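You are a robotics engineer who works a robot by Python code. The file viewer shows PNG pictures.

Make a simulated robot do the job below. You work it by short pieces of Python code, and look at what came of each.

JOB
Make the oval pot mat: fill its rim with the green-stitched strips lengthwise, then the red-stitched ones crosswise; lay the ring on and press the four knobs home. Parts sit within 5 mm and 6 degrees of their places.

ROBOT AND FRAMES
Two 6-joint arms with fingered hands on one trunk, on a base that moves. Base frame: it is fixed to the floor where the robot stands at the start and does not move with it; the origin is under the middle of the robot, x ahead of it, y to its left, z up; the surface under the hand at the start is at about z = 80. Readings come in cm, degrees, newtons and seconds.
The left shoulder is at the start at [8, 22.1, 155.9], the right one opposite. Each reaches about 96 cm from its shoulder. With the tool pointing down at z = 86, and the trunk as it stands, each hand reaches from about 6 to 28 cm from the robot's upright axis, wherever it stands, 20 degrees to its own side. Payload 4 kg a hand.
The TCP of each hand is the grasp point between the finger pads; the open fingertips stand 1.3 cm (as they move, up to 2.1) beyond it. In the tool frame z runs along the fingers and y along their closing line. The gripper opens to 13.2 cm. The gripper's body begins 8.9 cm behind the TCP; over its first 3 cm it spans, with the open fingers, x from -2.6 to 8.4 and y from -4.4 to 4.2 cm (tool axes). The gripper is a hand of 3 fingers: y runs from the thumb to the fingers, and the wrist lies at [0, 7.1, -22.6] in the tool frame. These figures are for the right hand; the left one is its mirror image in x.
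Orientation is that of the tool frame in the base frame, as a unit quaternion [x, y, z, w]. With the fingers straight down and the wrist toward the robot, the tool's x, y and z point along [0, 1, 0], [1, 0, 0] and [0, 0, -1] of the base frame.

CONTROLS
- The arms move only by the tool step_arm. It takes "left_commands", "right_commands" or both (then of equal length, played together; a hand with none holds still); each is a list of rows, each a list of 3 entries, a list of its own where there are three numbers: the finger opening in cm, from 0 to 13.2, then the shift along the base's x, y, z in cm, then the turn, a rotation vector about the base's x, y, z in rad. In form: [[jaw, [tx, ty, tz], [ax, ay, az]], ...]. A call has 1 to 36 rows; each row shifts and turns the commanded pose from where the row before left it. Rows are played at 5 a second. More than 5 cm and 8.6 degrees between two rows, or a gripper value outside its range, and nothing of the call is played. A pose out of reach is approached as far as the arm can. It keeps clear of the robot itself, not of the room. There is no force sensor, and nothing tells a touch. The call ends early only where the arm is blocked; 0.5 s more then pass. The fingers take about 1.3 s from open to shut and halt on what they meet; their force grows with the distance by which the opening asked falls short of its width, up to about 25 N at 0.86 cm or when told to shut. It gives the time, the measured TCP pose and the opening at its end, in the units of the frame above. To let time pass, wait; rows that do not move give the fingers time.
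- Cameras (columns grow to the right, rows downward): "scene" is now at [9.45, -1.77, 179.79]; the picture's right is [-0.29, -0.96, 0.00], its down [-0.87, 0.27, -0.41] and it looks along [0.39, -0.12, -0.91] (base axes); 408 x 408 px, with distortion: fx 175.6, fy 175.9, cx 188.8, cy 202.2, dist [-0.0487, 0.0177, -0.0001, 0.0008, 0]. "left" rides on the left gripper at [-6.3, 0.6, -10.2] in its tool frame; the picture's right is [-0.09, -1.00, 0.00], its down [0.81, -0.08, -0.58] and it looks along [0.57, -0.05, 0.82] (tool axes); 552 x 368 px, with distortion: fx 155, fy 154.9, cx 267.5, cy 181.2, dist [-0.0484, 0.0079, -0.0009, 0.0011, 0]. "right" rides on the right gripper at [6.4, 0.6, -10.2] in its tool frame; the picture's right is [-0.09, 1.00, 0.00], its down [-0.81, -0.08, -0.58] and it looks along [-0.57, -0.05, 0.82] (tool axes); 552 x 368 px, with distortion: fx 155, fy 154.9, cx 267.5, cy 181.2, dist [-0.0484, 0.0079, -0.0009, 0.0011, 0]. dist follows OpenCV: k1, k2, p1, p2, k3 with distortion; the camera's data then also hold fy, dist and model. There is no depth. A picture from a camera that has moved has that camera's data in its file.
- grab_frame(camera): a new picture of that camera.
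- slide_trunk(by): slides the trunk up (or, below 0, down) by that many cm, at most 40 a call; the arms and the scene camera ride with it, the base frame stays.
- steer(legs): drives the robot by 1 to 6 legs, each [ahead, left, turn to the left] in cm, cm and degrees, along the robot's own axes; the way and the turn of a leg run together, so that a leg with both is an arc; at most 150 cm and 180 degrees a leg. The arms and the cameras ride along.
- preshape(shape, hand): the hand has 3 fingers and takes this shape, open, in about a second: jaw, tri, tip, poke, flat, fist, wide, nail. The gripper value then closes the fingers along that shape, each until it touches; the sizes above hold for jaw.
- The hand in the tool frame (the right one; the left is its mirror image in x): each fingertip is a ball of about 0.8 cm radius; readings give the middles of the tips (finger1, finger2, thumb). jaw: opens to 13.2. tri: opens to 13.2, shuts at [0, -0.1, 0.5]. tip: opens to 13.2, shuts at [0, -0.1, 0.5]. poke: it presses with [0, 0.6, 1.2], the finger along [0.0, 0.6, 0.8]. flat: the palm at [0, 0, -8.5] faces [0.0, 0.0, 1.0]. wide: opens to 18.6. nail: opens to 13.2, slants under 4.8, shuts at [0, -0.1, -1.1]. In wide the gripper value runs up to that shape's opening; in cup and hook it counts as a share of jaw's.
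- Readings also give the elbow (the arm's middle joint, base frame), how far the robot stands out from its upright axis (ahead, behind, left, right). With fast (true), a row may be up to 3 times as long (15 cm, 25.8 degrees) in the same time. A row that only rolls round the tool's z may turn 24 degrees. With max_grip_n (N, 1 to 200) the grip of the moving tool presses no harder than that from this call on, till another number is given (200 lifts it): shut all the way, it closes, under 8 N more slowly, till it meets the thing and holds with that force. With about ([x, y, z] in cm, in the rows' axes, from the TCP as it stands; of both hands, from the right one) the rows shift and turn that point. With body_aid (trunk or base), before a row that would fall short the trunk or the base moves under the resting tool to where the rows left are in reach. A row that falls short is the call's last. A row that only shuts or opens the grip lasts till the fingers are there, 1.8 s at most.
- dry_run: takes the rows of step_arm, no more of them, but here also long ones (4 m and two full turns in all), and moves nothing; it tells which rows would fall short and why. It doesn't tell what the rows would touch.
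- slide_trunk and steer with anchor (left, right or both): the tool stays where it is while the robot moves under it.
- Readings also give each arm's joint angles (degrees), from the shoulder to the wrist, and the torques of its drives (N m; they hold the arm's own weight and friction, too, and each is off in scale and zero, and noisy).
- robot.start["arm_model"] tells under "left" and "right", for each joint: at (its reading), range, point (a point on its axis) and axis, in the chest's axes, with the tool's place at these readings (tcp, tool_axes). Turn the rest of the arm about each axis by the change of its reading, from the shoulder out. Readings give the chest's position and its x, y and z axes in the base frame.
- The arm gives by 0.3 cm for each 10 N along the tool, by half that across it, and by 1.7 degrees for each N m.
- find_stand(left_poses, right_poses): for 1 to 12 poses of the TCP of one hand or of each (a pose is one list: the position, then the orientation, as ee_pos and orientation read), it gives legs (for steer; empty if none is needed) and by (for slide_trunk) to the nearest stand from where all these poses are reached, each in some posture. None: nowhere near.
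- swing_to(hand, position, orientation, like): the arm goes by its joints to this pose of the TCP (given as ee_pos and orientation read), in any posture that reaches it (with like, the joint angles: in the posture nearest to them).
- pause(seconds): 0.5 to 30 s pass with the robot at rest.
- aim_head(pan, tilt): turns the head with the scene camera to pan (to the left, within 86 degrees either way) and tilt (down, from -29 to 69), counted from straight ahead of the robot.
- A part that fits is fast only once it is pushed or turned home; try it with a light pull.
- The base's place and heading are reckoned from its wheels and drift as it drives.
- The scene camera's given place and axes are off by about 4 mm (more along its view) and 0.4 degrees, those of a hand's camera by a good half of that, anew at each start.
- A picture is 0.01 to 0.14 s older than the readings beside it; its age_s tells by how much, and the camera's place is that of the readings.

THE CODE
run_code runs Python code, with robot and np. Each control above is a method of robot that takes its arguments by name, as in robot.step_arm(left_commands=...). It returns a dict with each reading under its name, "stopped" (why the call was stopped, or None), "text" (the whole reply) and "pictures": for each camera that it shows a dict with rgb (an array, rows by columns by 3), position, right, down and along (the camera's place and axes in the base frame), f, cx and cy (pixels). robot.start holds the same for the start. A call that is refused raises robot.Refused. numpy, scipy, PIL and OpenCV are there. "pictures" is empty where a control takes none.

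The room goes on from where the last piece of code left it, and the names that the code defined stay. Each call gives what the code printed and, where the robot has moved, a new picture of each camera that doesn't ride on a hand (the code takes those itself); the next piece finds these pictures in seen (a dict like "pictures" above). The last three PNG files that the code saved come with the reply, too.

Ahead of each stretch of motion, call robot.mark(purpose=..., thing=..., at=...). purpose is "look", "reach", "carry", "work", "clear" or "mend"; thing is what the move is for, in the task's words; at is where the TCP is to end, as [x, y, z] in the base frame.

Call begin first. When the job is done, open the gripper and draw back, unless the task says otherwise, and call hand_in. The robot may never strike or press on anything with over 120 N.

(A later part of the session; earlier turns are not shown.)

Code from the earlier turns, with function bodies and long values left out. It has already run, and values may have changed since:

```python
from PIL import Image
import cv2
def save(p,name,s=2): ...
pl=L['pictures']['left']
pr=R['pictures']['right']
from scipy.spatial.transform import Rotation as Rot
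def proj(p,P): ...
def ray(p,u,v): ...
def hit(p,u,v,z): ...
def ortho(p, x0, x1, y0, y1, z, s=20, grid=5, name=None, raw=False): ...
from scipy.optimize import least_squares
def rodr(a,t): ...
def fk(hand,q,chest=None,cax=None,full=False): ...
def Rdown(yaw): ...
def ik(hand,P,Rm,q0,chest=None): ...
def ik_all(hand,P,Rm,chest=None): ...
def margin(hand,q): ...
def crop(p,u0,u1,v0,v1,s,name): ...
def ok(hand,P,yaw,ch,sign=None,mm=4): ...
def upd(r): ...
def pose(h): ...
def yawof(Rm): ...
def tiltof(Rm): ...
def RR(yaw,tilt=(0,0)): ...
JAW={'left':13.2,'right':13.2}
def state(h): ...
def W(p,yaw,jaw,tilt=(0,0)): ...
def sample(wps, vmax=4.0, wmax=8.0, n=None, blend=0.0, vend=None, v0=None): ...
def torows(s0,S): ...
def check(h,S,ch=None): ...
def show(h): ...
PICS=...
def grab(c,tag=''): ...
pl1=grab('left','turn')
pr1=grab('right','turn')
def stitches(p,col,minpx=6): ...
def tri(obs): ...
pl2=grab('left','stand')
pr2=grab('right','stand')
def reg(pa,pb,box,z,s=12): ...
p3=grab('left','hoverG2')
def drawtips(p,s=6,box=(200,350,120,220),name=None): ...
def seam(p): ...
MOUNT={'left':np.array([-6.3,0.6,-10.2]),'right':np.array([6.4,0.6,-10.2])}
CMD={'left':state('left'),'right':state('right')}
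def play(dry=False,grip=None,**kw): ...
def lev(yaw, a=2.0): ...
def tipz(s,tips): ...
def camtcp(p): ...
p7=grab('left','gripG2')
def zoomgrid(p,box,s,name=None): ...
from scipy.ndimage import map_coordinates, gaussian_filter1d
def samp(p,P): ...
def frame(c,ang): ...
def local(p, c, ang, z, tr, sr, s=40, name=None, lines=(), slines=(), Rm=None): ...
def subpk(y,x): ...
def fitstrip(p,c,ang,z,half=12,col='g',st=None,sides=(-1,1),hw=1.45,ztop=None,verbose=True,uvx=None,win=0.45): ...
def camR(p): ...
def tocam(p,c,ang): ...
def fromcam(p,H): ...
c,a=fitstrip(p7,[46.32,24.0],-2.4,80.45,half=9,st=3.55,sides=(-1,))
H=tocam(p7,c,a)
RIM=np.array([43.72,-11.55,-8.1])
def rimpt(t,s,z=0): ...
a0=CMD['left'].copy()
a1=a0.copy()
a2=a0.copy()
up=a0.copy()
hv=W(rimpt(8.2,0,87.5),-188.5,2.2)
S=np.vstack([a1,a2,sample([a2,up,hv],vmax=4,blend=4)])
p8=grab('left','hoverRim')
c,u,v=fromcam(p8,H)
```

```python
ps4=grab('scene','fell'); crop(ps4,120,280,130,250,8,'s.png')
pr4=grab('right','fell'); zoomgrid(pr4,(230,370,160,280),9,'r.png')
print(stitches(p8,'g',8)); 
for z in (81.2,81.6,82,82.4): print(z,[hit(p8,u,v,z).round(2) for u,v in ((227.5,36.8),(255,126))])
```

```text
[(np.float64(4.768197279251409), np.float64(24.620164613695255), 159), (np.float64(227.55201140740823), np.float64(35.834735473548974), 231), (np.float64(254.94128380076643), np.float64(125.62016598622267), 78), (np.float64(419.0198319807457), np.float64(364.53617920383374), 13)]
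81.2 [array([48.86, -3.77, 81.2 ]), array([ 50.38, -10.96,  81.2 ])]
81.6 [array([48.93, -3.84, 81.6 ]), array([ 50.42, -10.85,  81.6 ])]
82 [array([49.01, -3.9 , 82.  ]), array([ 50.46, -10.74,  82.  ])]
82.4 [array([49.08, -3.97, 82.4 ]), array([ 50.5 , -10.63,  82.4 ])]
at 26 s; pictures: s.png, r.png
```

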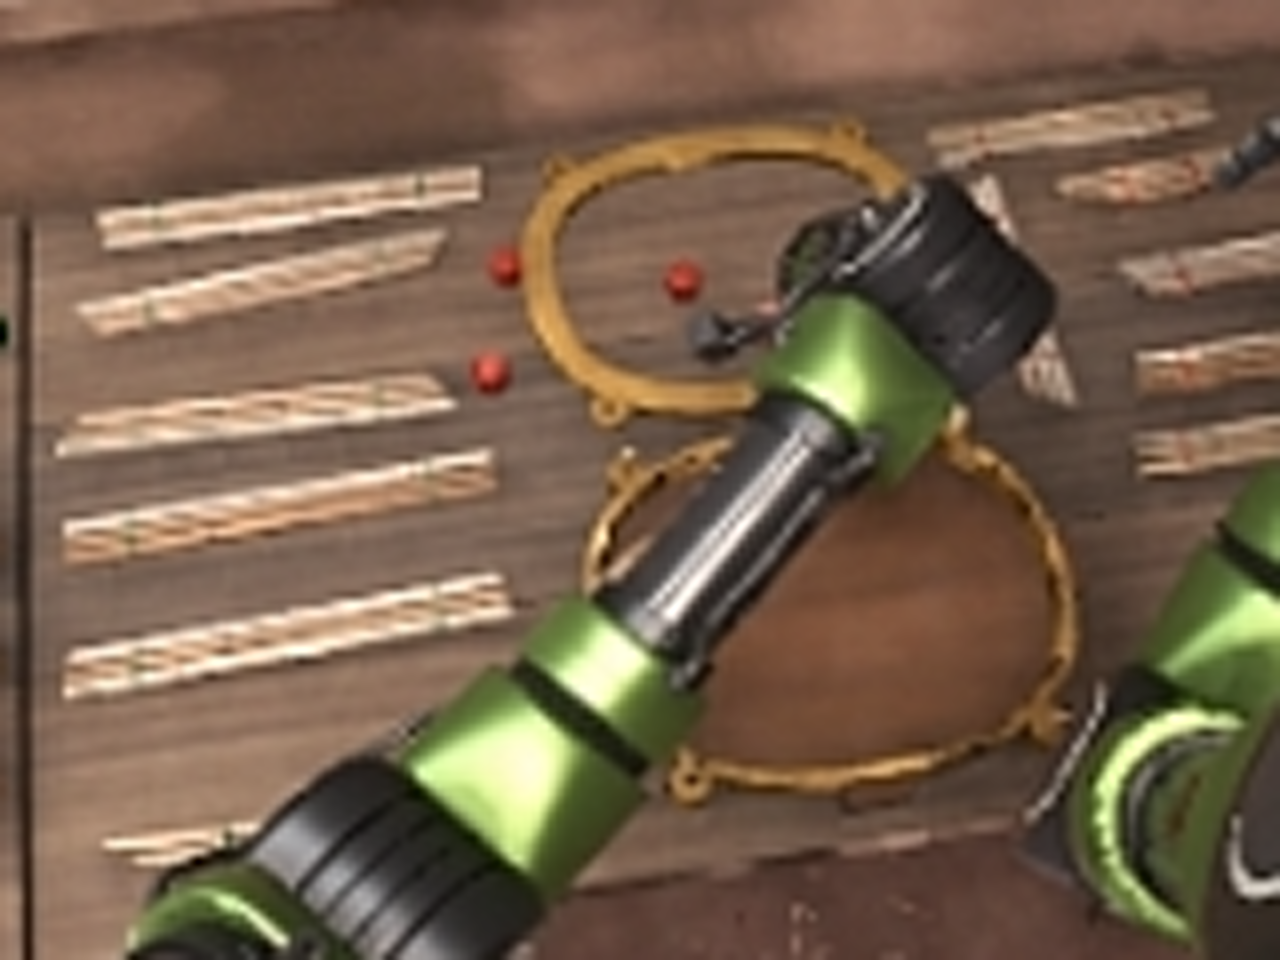

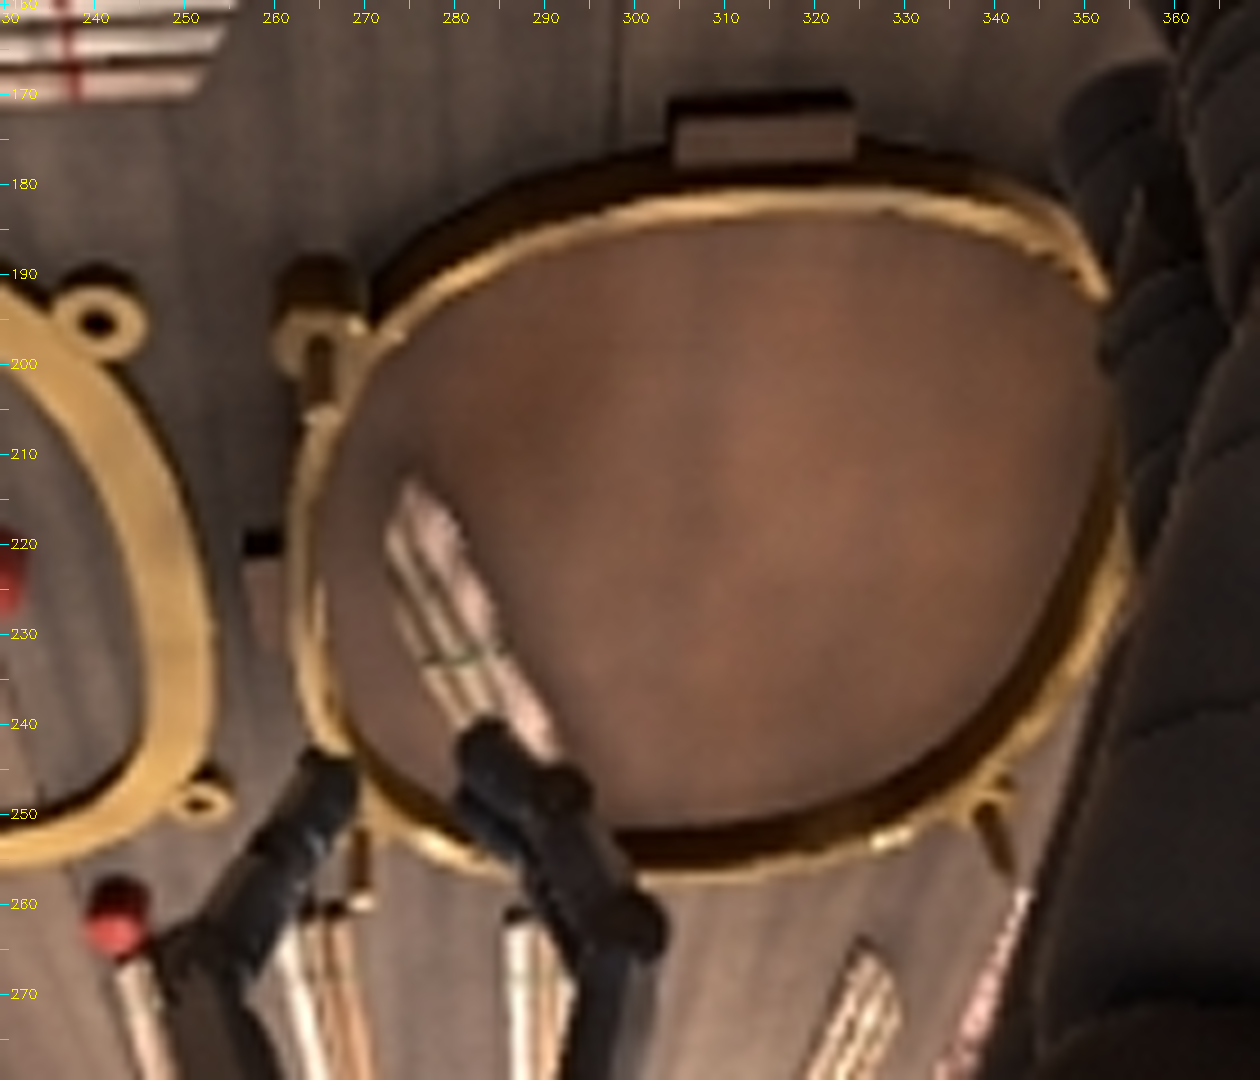

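```python
robot.mark(purpose='mend',thing='green-stitched strip (far edge piece)',at=[49.7,-7.35,82.5])
r=upd(robot.preshape(shape='nail',hand='left')); show('left'); JAW['left']=13.2
CMD['left'][6]=13.2
p9=grab('left','nailopen')
g=W([49.75,-7.35,86.0],-168,4.2)
S=sample([CMD['left'],g],n=7); check('left',S); play(left=S)
p10=grab('left','nailhover'); save(p10,'l.png',3); drawtips(p10,8,(200,350,110,230),'r.png'); save(p9,'s.png',2)
```

```text
left pos [ 51.74 -12.68  87.38] yaw -188.35 tilt [-0.15  0.17] w 12.98 tips [[-1.17, 6.74, 0.75], [1.24, 6.85, 0.71], [-0.03, -7.28, 0.42]] q [-58.9, 33.2, 0.0, 72.0, -30.3, -78.7, -130.5] chest [6.89, 15.59, 133.97] t 27.3 stopped None
left margin 24 elbow min 72 q5 -91..-79 q6 -130..-115 maxstep 3
left pos [49.64 -7.39 85.85] yaw -168.07 tilt [-0.16 -0.02] w 4.3 tips [[-1.2, 3.05, -0.91], [1.19, 3.02, -1.01], [0.01, -3.09, -1.03]] q [-59.2, 27.1, 0.0, 79.6, -37.3, -91.0, -114.9] chest [6.88, 15.61, 133.97] t 29.4 stopped None
   err [-0.11 -0.04 -0.15 -0.07 -0.16 -0.02] tq [-0.04, 13.91, 0.06, 10.5, -0.67, 0.23, -0.2]
at 29 s; pictures: scene, l.png, r.png, s.png
```

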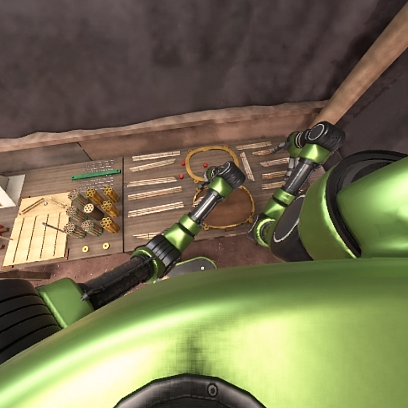

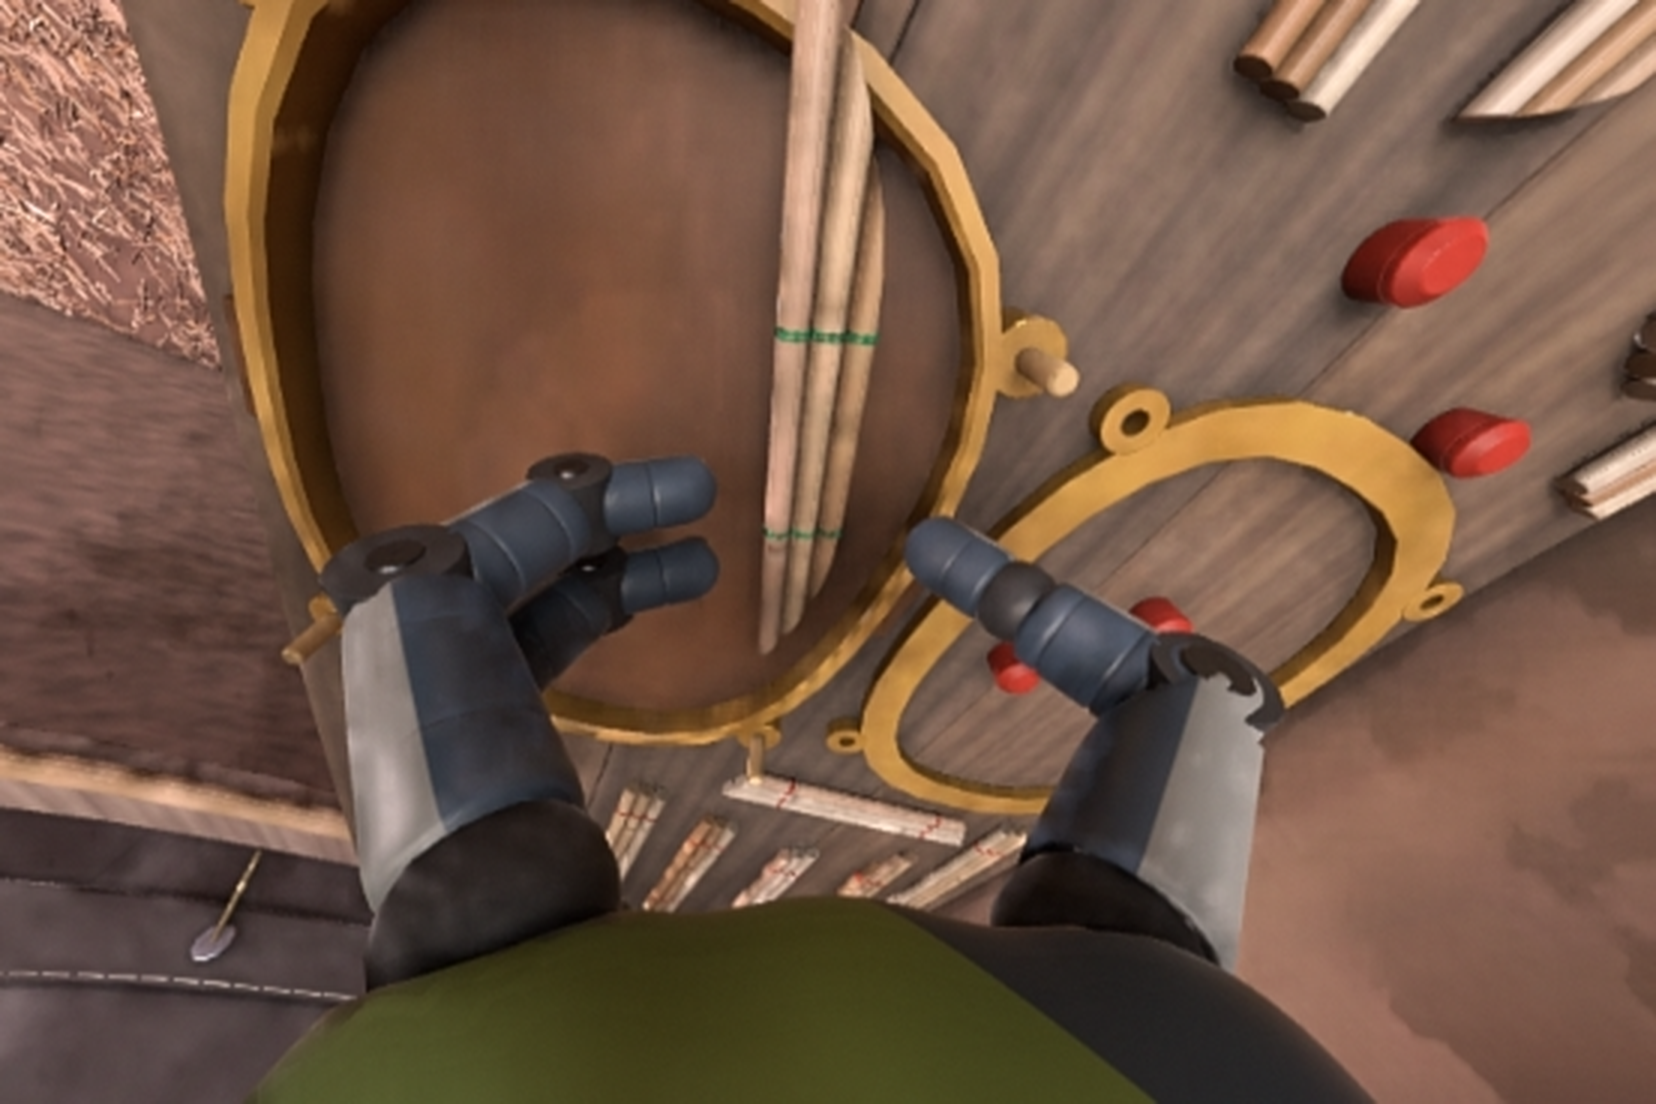

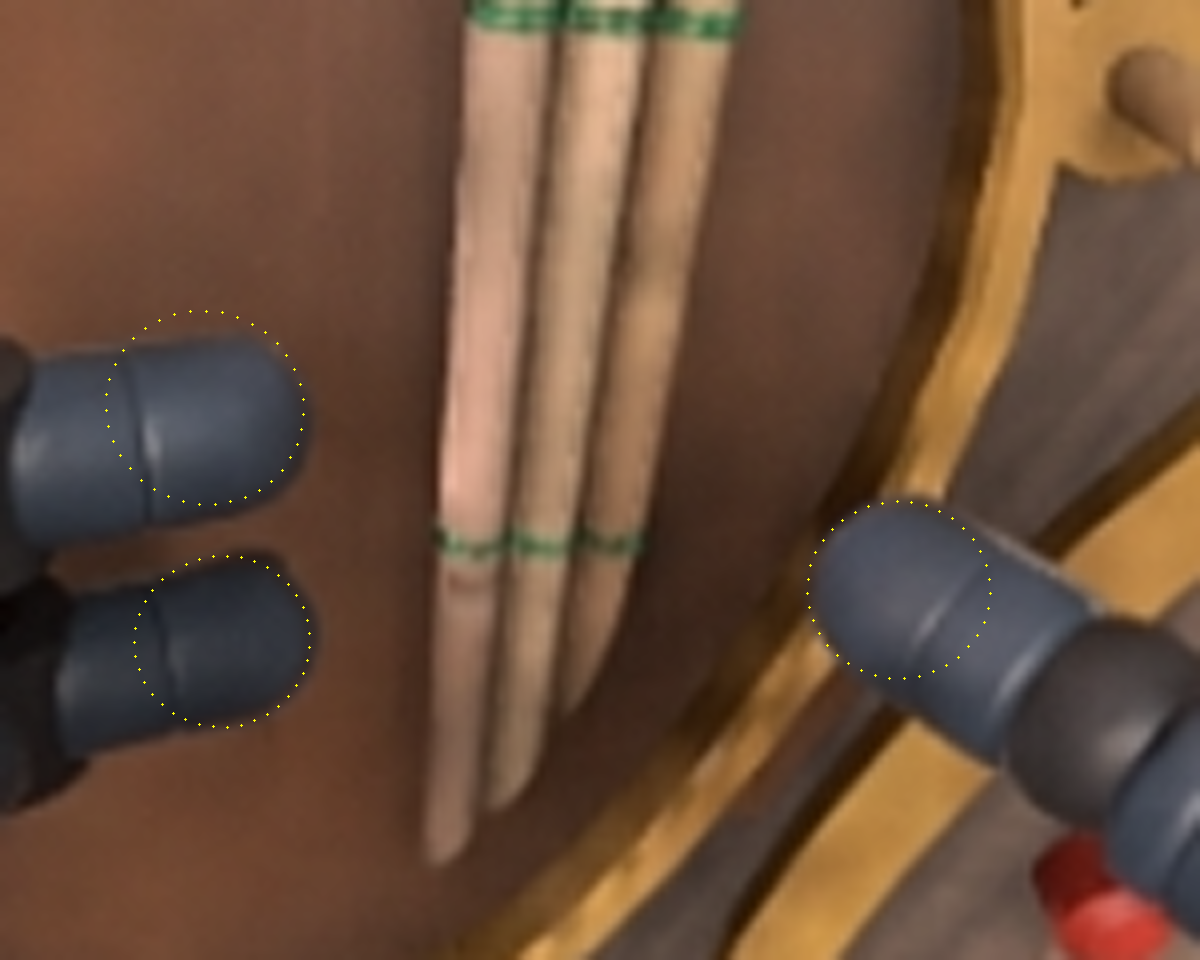

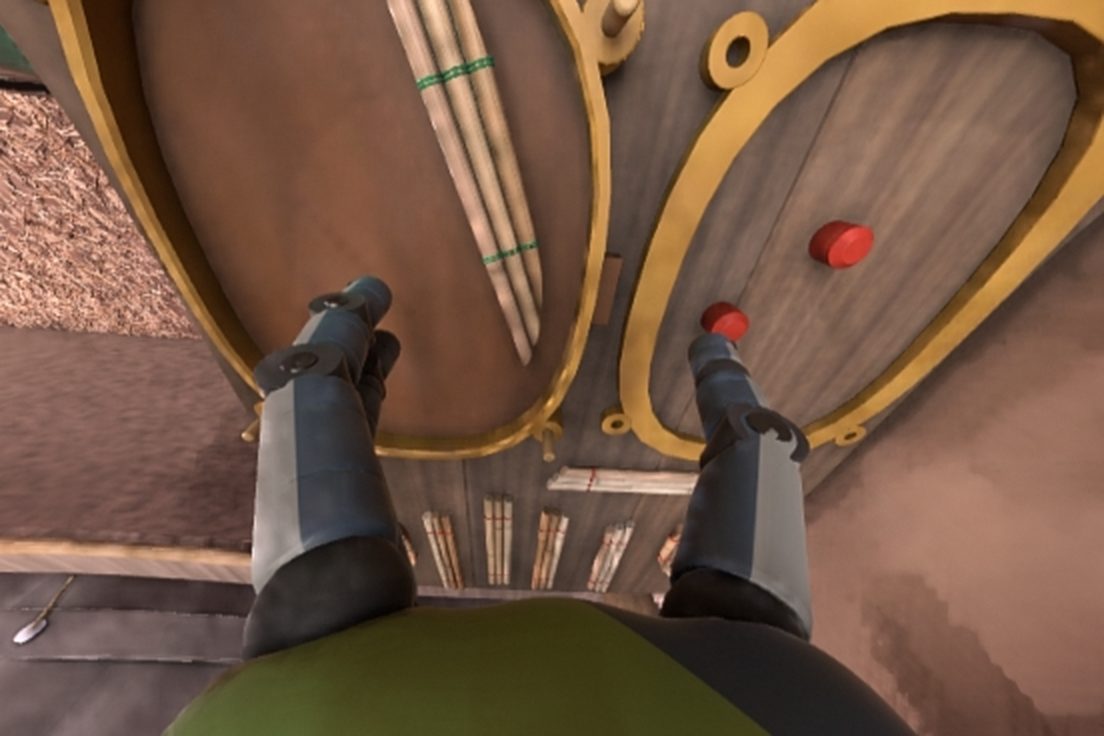

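```python
def ontool(p,u,v,x):
    P,Rm=p['ee']; o=MOUNT[p['cam']]; d=Rm.T@ray(p,u,v); return (o+d*(x-o[0])/d[0]).round(2)
f3=lambda u,v:(u/3-.33,v/3-.33)
print('nail f1 DIP',ontool(p10,*f3(570,466),-2.05),'PIP',ontool(p10,*f3(393,552),-2.3),'thumb DIP',ontool(p10,*f3(1018,603),0),'PIP',ontool(p10,*f3(1213,670),-1.1))
print('jaw  f1 DIP',ontool(p7,*f3(650,456),-2.05),'PIP',ontool(p7,*f3(525,528),-2.3),'thumb DIP',ontool(p7,*f3(945,560),0),'PIP',ontool(p7,*f3(1100,620),-1.1))
print(stitches(p10,'g',8))
a=[s for s in stitches(p10,'g',8) if 250<s[0]<300]; b=[(227.55,35.83),(254.94,125.62)]
pr5=grab('right','nail'); zoomgrid(pr5,(230,370,180,310),9,'r.png')
for i in range(2): print(tri([(p10,*a[i][:2]),(p8,*b[i])]))
```

```text
nail f1 DIP [-2.05  4.77 -2.05] PIP [-2.3   5.74 -5.37] thumb DIP [ 0.   -4.63 -2.76] PIP [-1.1  -6.52 -5.41]
jaw  f1 DIP [-2.05  3.4  -1.38] PIP [-2.3   4.33 -4.62] thumb DIP [ 0.   -3.35 -1.38] PIP [-1.1  -5.11 -4.38]
[(np.float64(274.76023932690055), np.float64(111.8320762664285), 135), (np.float64(263.85216317287956), np.float64(177.73891867354862), 37), (np.float64(187.41946197908416), np.float64(201.5250486549215), 208), (np.float64(390.6096225540678), np.float64(239.93370016841698), 169), (np.float64(171.6305807006596), np.float64(226.09230035106756), 18), (np.float64(376.6996314129727), np.float64(277.97139652416405), 200), (np.float64(346.5593150984356), np.float64(279.48013463434523), 19), (np.float64(205.54366750576094), np.float64(361.2748152111373), 29)]
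(array([49.02681443, -3.82875602, 81.95483491]), [array([-0.2,  0.1]), array([ 0.1, -0.2])])
(array([ 50.28506012, -11.0141815 ,  81.09090506]), [array([ 0.8, -0.3]), array([-0.7,  0.7])])
at 29 s; pictures: r.png
```

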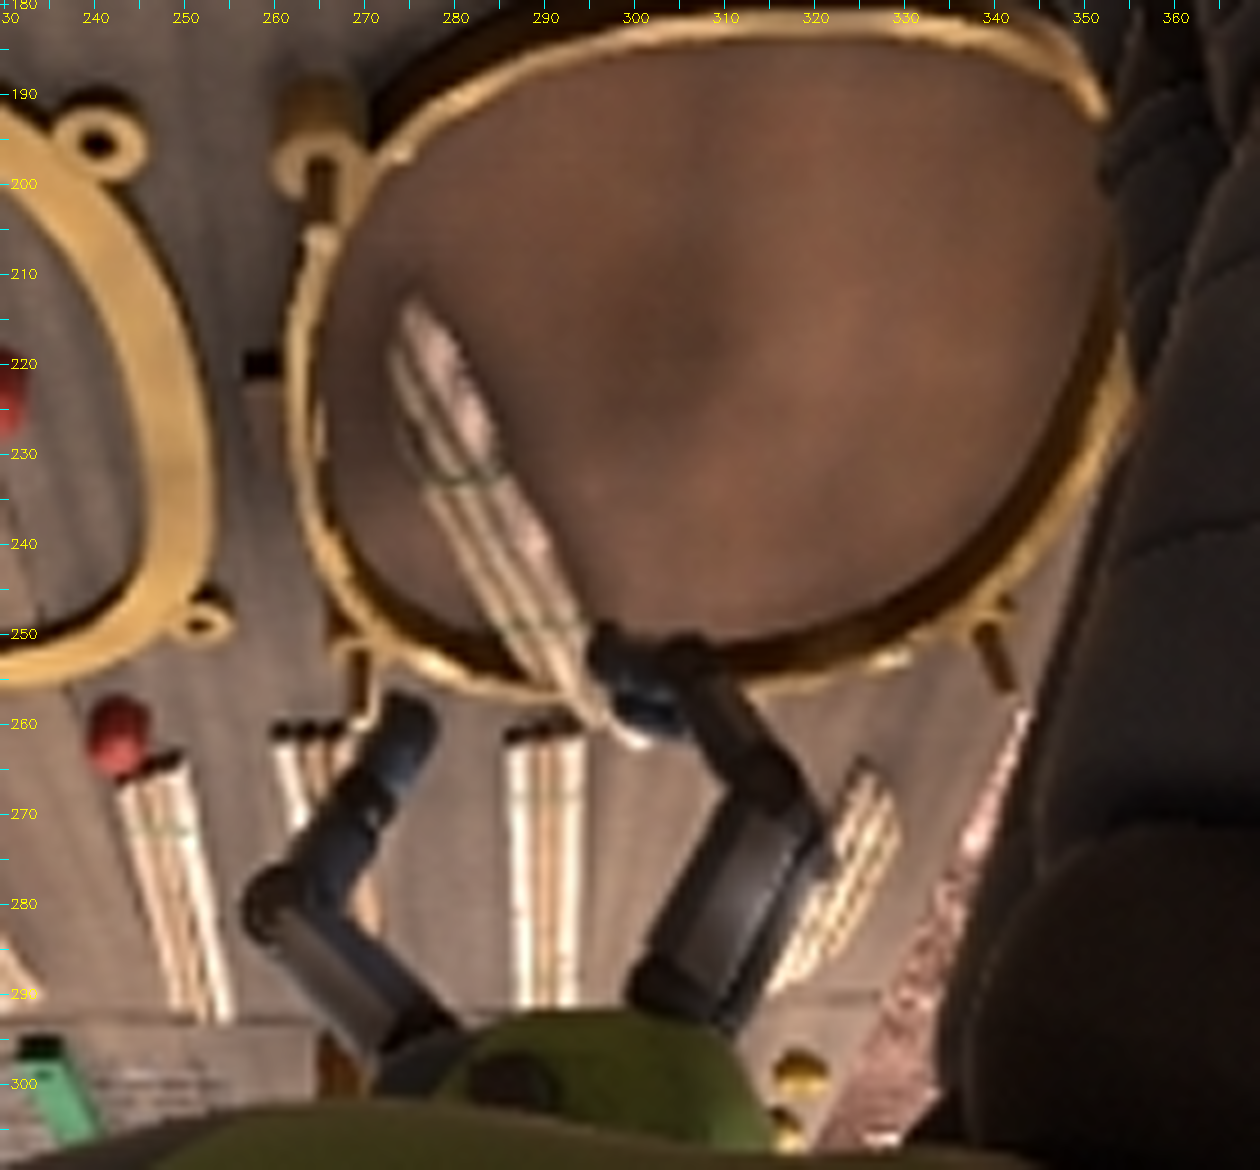

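```python
CAX={}
for h in ('left','right'):
    Ms=[p['ee'][1].T@camR(p) for p in PICS if p['cam']==h]; CAX[h]=Rot.from_matrix(Ms).mean().as_matrix()
    off=np.array([p['ee'][1].T@(p['position']-p['ee'][0]) for p in PICS if p['cam']==h]); print(h,off.mean(0).round(2),off.std(0).round(2),CAX[h].round(4).T)
def toolcam(p,d=(0,0,0)):
    h=p['cam']; q=dict(p); q['position']=MOUNT[h]+np.array(d); q['right'],q['down'],q['along']=CAX[h].T; return q
def drawtips2(p,d,s=7,box=(215,335,130,215)):
    q=toolcam(p,d); im=crop(p,*box,s,None).copy()
    for t,rr in zip(p['tips'],(.8,.8,.9)):
        c=np.array(t); dd=c-q['position']; dd/=np.linalg.norm(dd); a=np.cross(dd,[0,1,0]);a/=np.linalg.norm(a);b=np.cross(dd,a)
        th=np.linspace(0,2*np.pi,40); uv=proj(q,c+rr*(np.outer(np.cos(th),a)+np.outer(np.sin(th),b)))
        for u,v in uv: cv2.circle(im,(int((u+.5-box[0])*s),int((v+.5-box[2])*s)),1,(255,255,0),-1)
    return im
Image.fromarray(np.vstack([np.hstack([drawtips2(p,d) for p in (p8,p10)]) for d in ((0,0,0),(-.1,.2,-.15))])).save('l.png')
u,v=frame(0,12); v=np.cos(np.radians(5))*v+np.array([0,0,np.sin(np.radians(5))])
for p in (p8,p9,p10): fitstrip(p,[49.7,-7.4],12,81.55,half=6,st=3.55,sides=(-1,),uvx=(u,v))
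```

```text
left [ -6.28   0.62 -10.21] [0.13 0.09 0.09] [[-9.220e-02 -9.957e-01  5.000e-04]
 [ 8.151e-01 -7.570e-02 -5.743e-01]
 [ 5.719e-01 -5.260e-02  8.186e-01]]
right [  6.34   0.54 -10.25] [0.05 0.08 0.02] [[-0.0934  0.9956  0.0016]
 [-0.8155 -0.0756 -0.5738]
 [-0.5711 -0.0549  0.819 ]]
c [49.6  -7.35 81.56] ang 11.72 w 0.00 n 11 mad 0.007 stitch [-3.49  3.63] dt -0.09 ds 0.07
c [49.59 -7.34 81.56] ang 11.72 w 0.00 n 11 mad 0.004 stitch [-3.47  3.64] dt -0.09 ds 0.09
c [49.78 -7.18 81.57] ang 11.63 w 0.00 n 12 mad 0.011 stitch [-3.33  3.73] dt 0.12 ds 0.20
at 29 s; pictures: l.png
```

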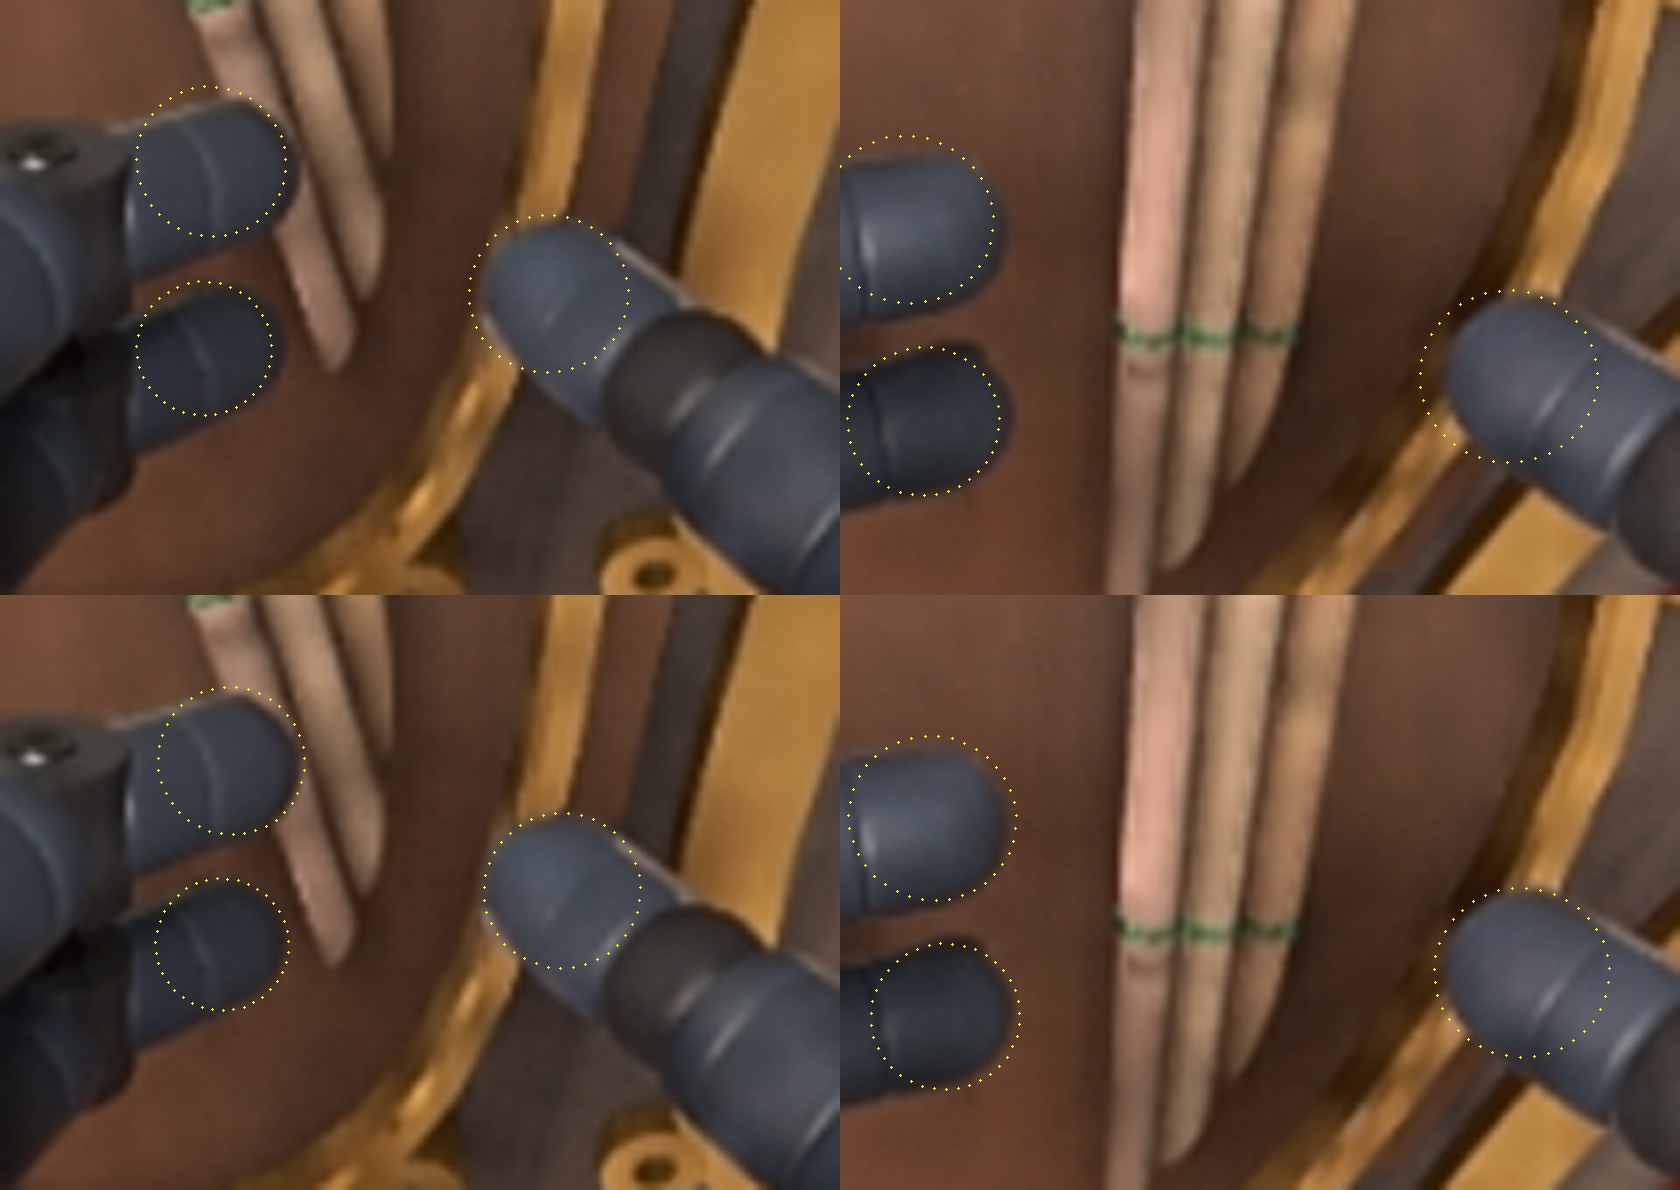

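```python
DM={'left':np.array([-.08,.17,-.08]),'right':np.zeros(3)}
CMD['left'][:3]+=[-.08,-.03,-.14]
def fix(p,cmd=None,w=.5):
    h=p['cam']; q=dict(p); Rp=camR(p)@CAX[h].T; Rm=Rot.from_matrix([Rp,p['ee'][1]]).mean().as_matrix()
    P=.5*(p['position']-Rm@MOUNT[h]+p['ee'][0]); q['meas']=P.copy()
    if cmd is not None: P=(1-w)*P+w*cmd[:3]
    q['position']=P+Rm@(MOUNT[h]+DM[h]); q['right'],q['down'],q['along']=(Rm@CAX[h]).T; q['tcp']=(P,Rm); q['cmd']=None if cmd is None else cmd.copy()
    return q
def look(h,tag='',w=.5):
    p=grab(h,tag); PICS[-1]['cmd']=CMD[h].copy(); q=fix(p,CMD[h],w); print('meas-cmd',(q['meas']-CMD[h][:3]).round(2),'yaw',round(yawof(q['tcp'][1])-CMD[h][3],2),'tilt',(tiltof(q['tcp'][1])-CMD[h][4:6]).round(2)); return q
def WG(pt,yaw,jaw,tilt=(0,0),G=(0,0,-1.0)):
    return W(np.array(pt)-RR(yaw,tilt)@np.array(G),yaw,jaw,tilt)
q10=fix(p10,CMD['left'],1.0)
u,v=frame(0,11.7); v=np.cos(np.radians(5))*v+np.array([0,0,np.sin(np.radians(5))])
c,a=fitstrip(q10,[49.7,-7.3],11.7,81.6,half=6,st=3.55,sides=(-1,),uvx=(u,v))
g=WG([c[0]-.35*u[0],c[1]-.35*u[1],81.8],-168.3,4.2,5*u[:2]); print(g)
S=sample([CMD['left'],g],n=5,vmax=2); c_=g.copy(); c_[6]=0
check('left',S); play(left=np.vstack([S,g,c_]),grip=5)
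q11=look('left','nailgrip'); save(q11,'l.png',3); Image.fromarray(drawtips2(q11,DM['left'],10)).save('r.png')
```

```text
c [49.71 -7.08 81.62] ang 11.63 w 0.00 n 12 mad 0.012 stitch [-3.35  3.78] dt 0.05 ds 0.21
[  49.3453814    -7.06688609   80.8038053  -168.3           4.89611405
    1.01393648    4.2       ]
left margin 25 elbow min 68 q5 -90..-87 q6 -115..-112 maxstep 3
left pos [49.24 -7.25 80.81] yaw -168.06 tilt [5.04 0.93] w 2.62 tips [[-1.11, 2.08, -1.14], [1.17, 2.0, -1.05], [0.04, -2.14, -1.22]] q [-60.2, 28.9, 0.0, 68.2, -39.4, -87.6, -111.4] chest [6.88, 15.61, 133.97] t 32.1 stopped None
   err [-0.11 -0.18  0.01  0.24  0.14 -0.08] tq [-0.37, 14.52, 0.8, 9.29, -0.72, 0.06, -0.16]
meas-cmd [-0.12 -0.2   0.03] yaw 0.21 tilt [ 0.11 -0.05]
at 32 s; pictures: scene, l.png, r.png
```

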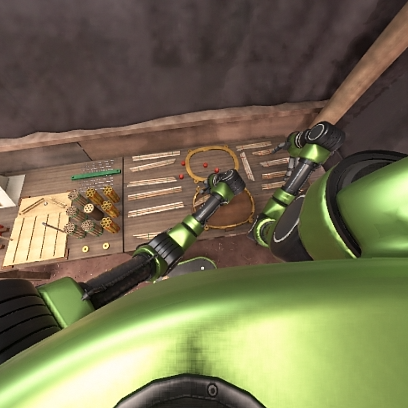

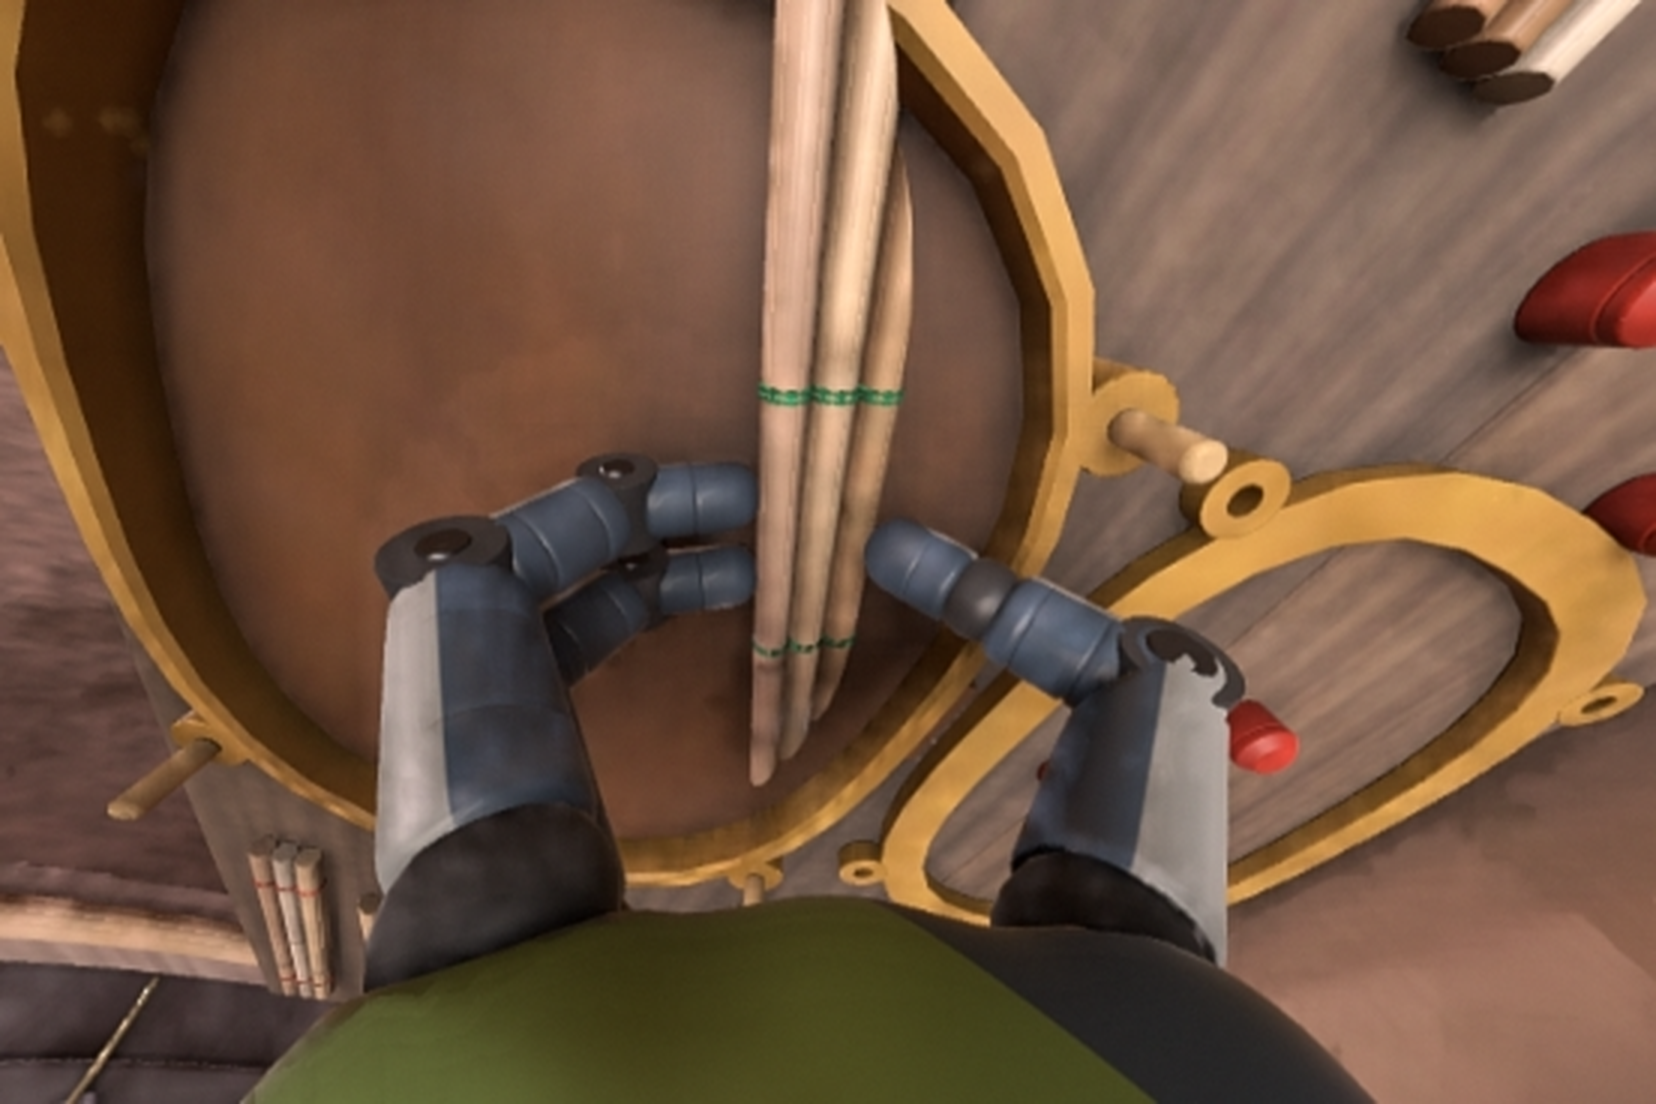

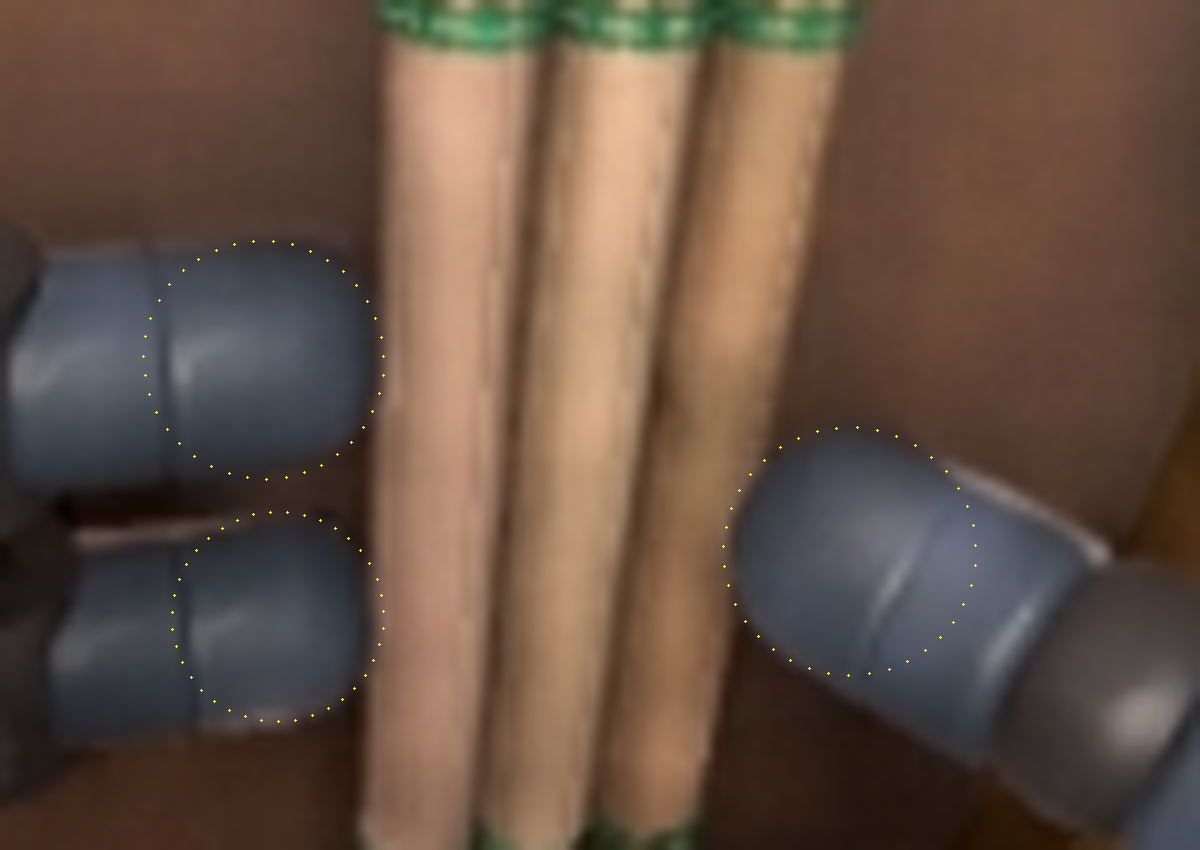

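```python
robot.mark(purpose='carry',thing='green-stitched strip (far edge piece)',at=list(rimpt(8,0,82.5)))
a0=CMD['left'].copy(); a1=a0.copy(); a1[2]+=.7
hv=WG(rimpt(7.6,0,83.6),-188.2,0,6*frame(0,RIM[2])[1][:2]*-1)
S=np.vstack([a1,sample([a1,hv],vmax=2,wmax=6)]); check('left',S); play(left=S)
q12=look('left','hoverG2place'); save(q12,'l.png',3)
Image.fromarray(np.hstack([crop(q,220,330,0,280,4,None) for q in (q11,q12)])).save('r.png')
```

```text
left margin 27 elbow min 68 q5 -88..-70 q6 -124..-113 maxstep 4
left pos [ 51.19 -12.76  82.5 ] yaw -188.05 tilt [-0.58 -5.97] w 0.02 tips [[-1.18, 0.55, -1.19], [1.16, 0.37, -1.14], [0.0, -0.48, -1.34]] q [-61.3, 29.6, 0.0, 68.5, -37.8, -70.8, -122.9] chest [6.88, 15.6, 133.97] t 34.7 stopped None
   err [-0.16 -0.12 -0.11  0.15  0.26 -0.03] tq [0.19, 14.89, 0.8, 10.67, -0.61, 0.37, -0.09]
meas-cmd [-0.22 -0.09 -0.12] yaw 0.14 tilt [ 0.29 -0.02]
at 35 s; pictures: scene, l.png, r.png
```

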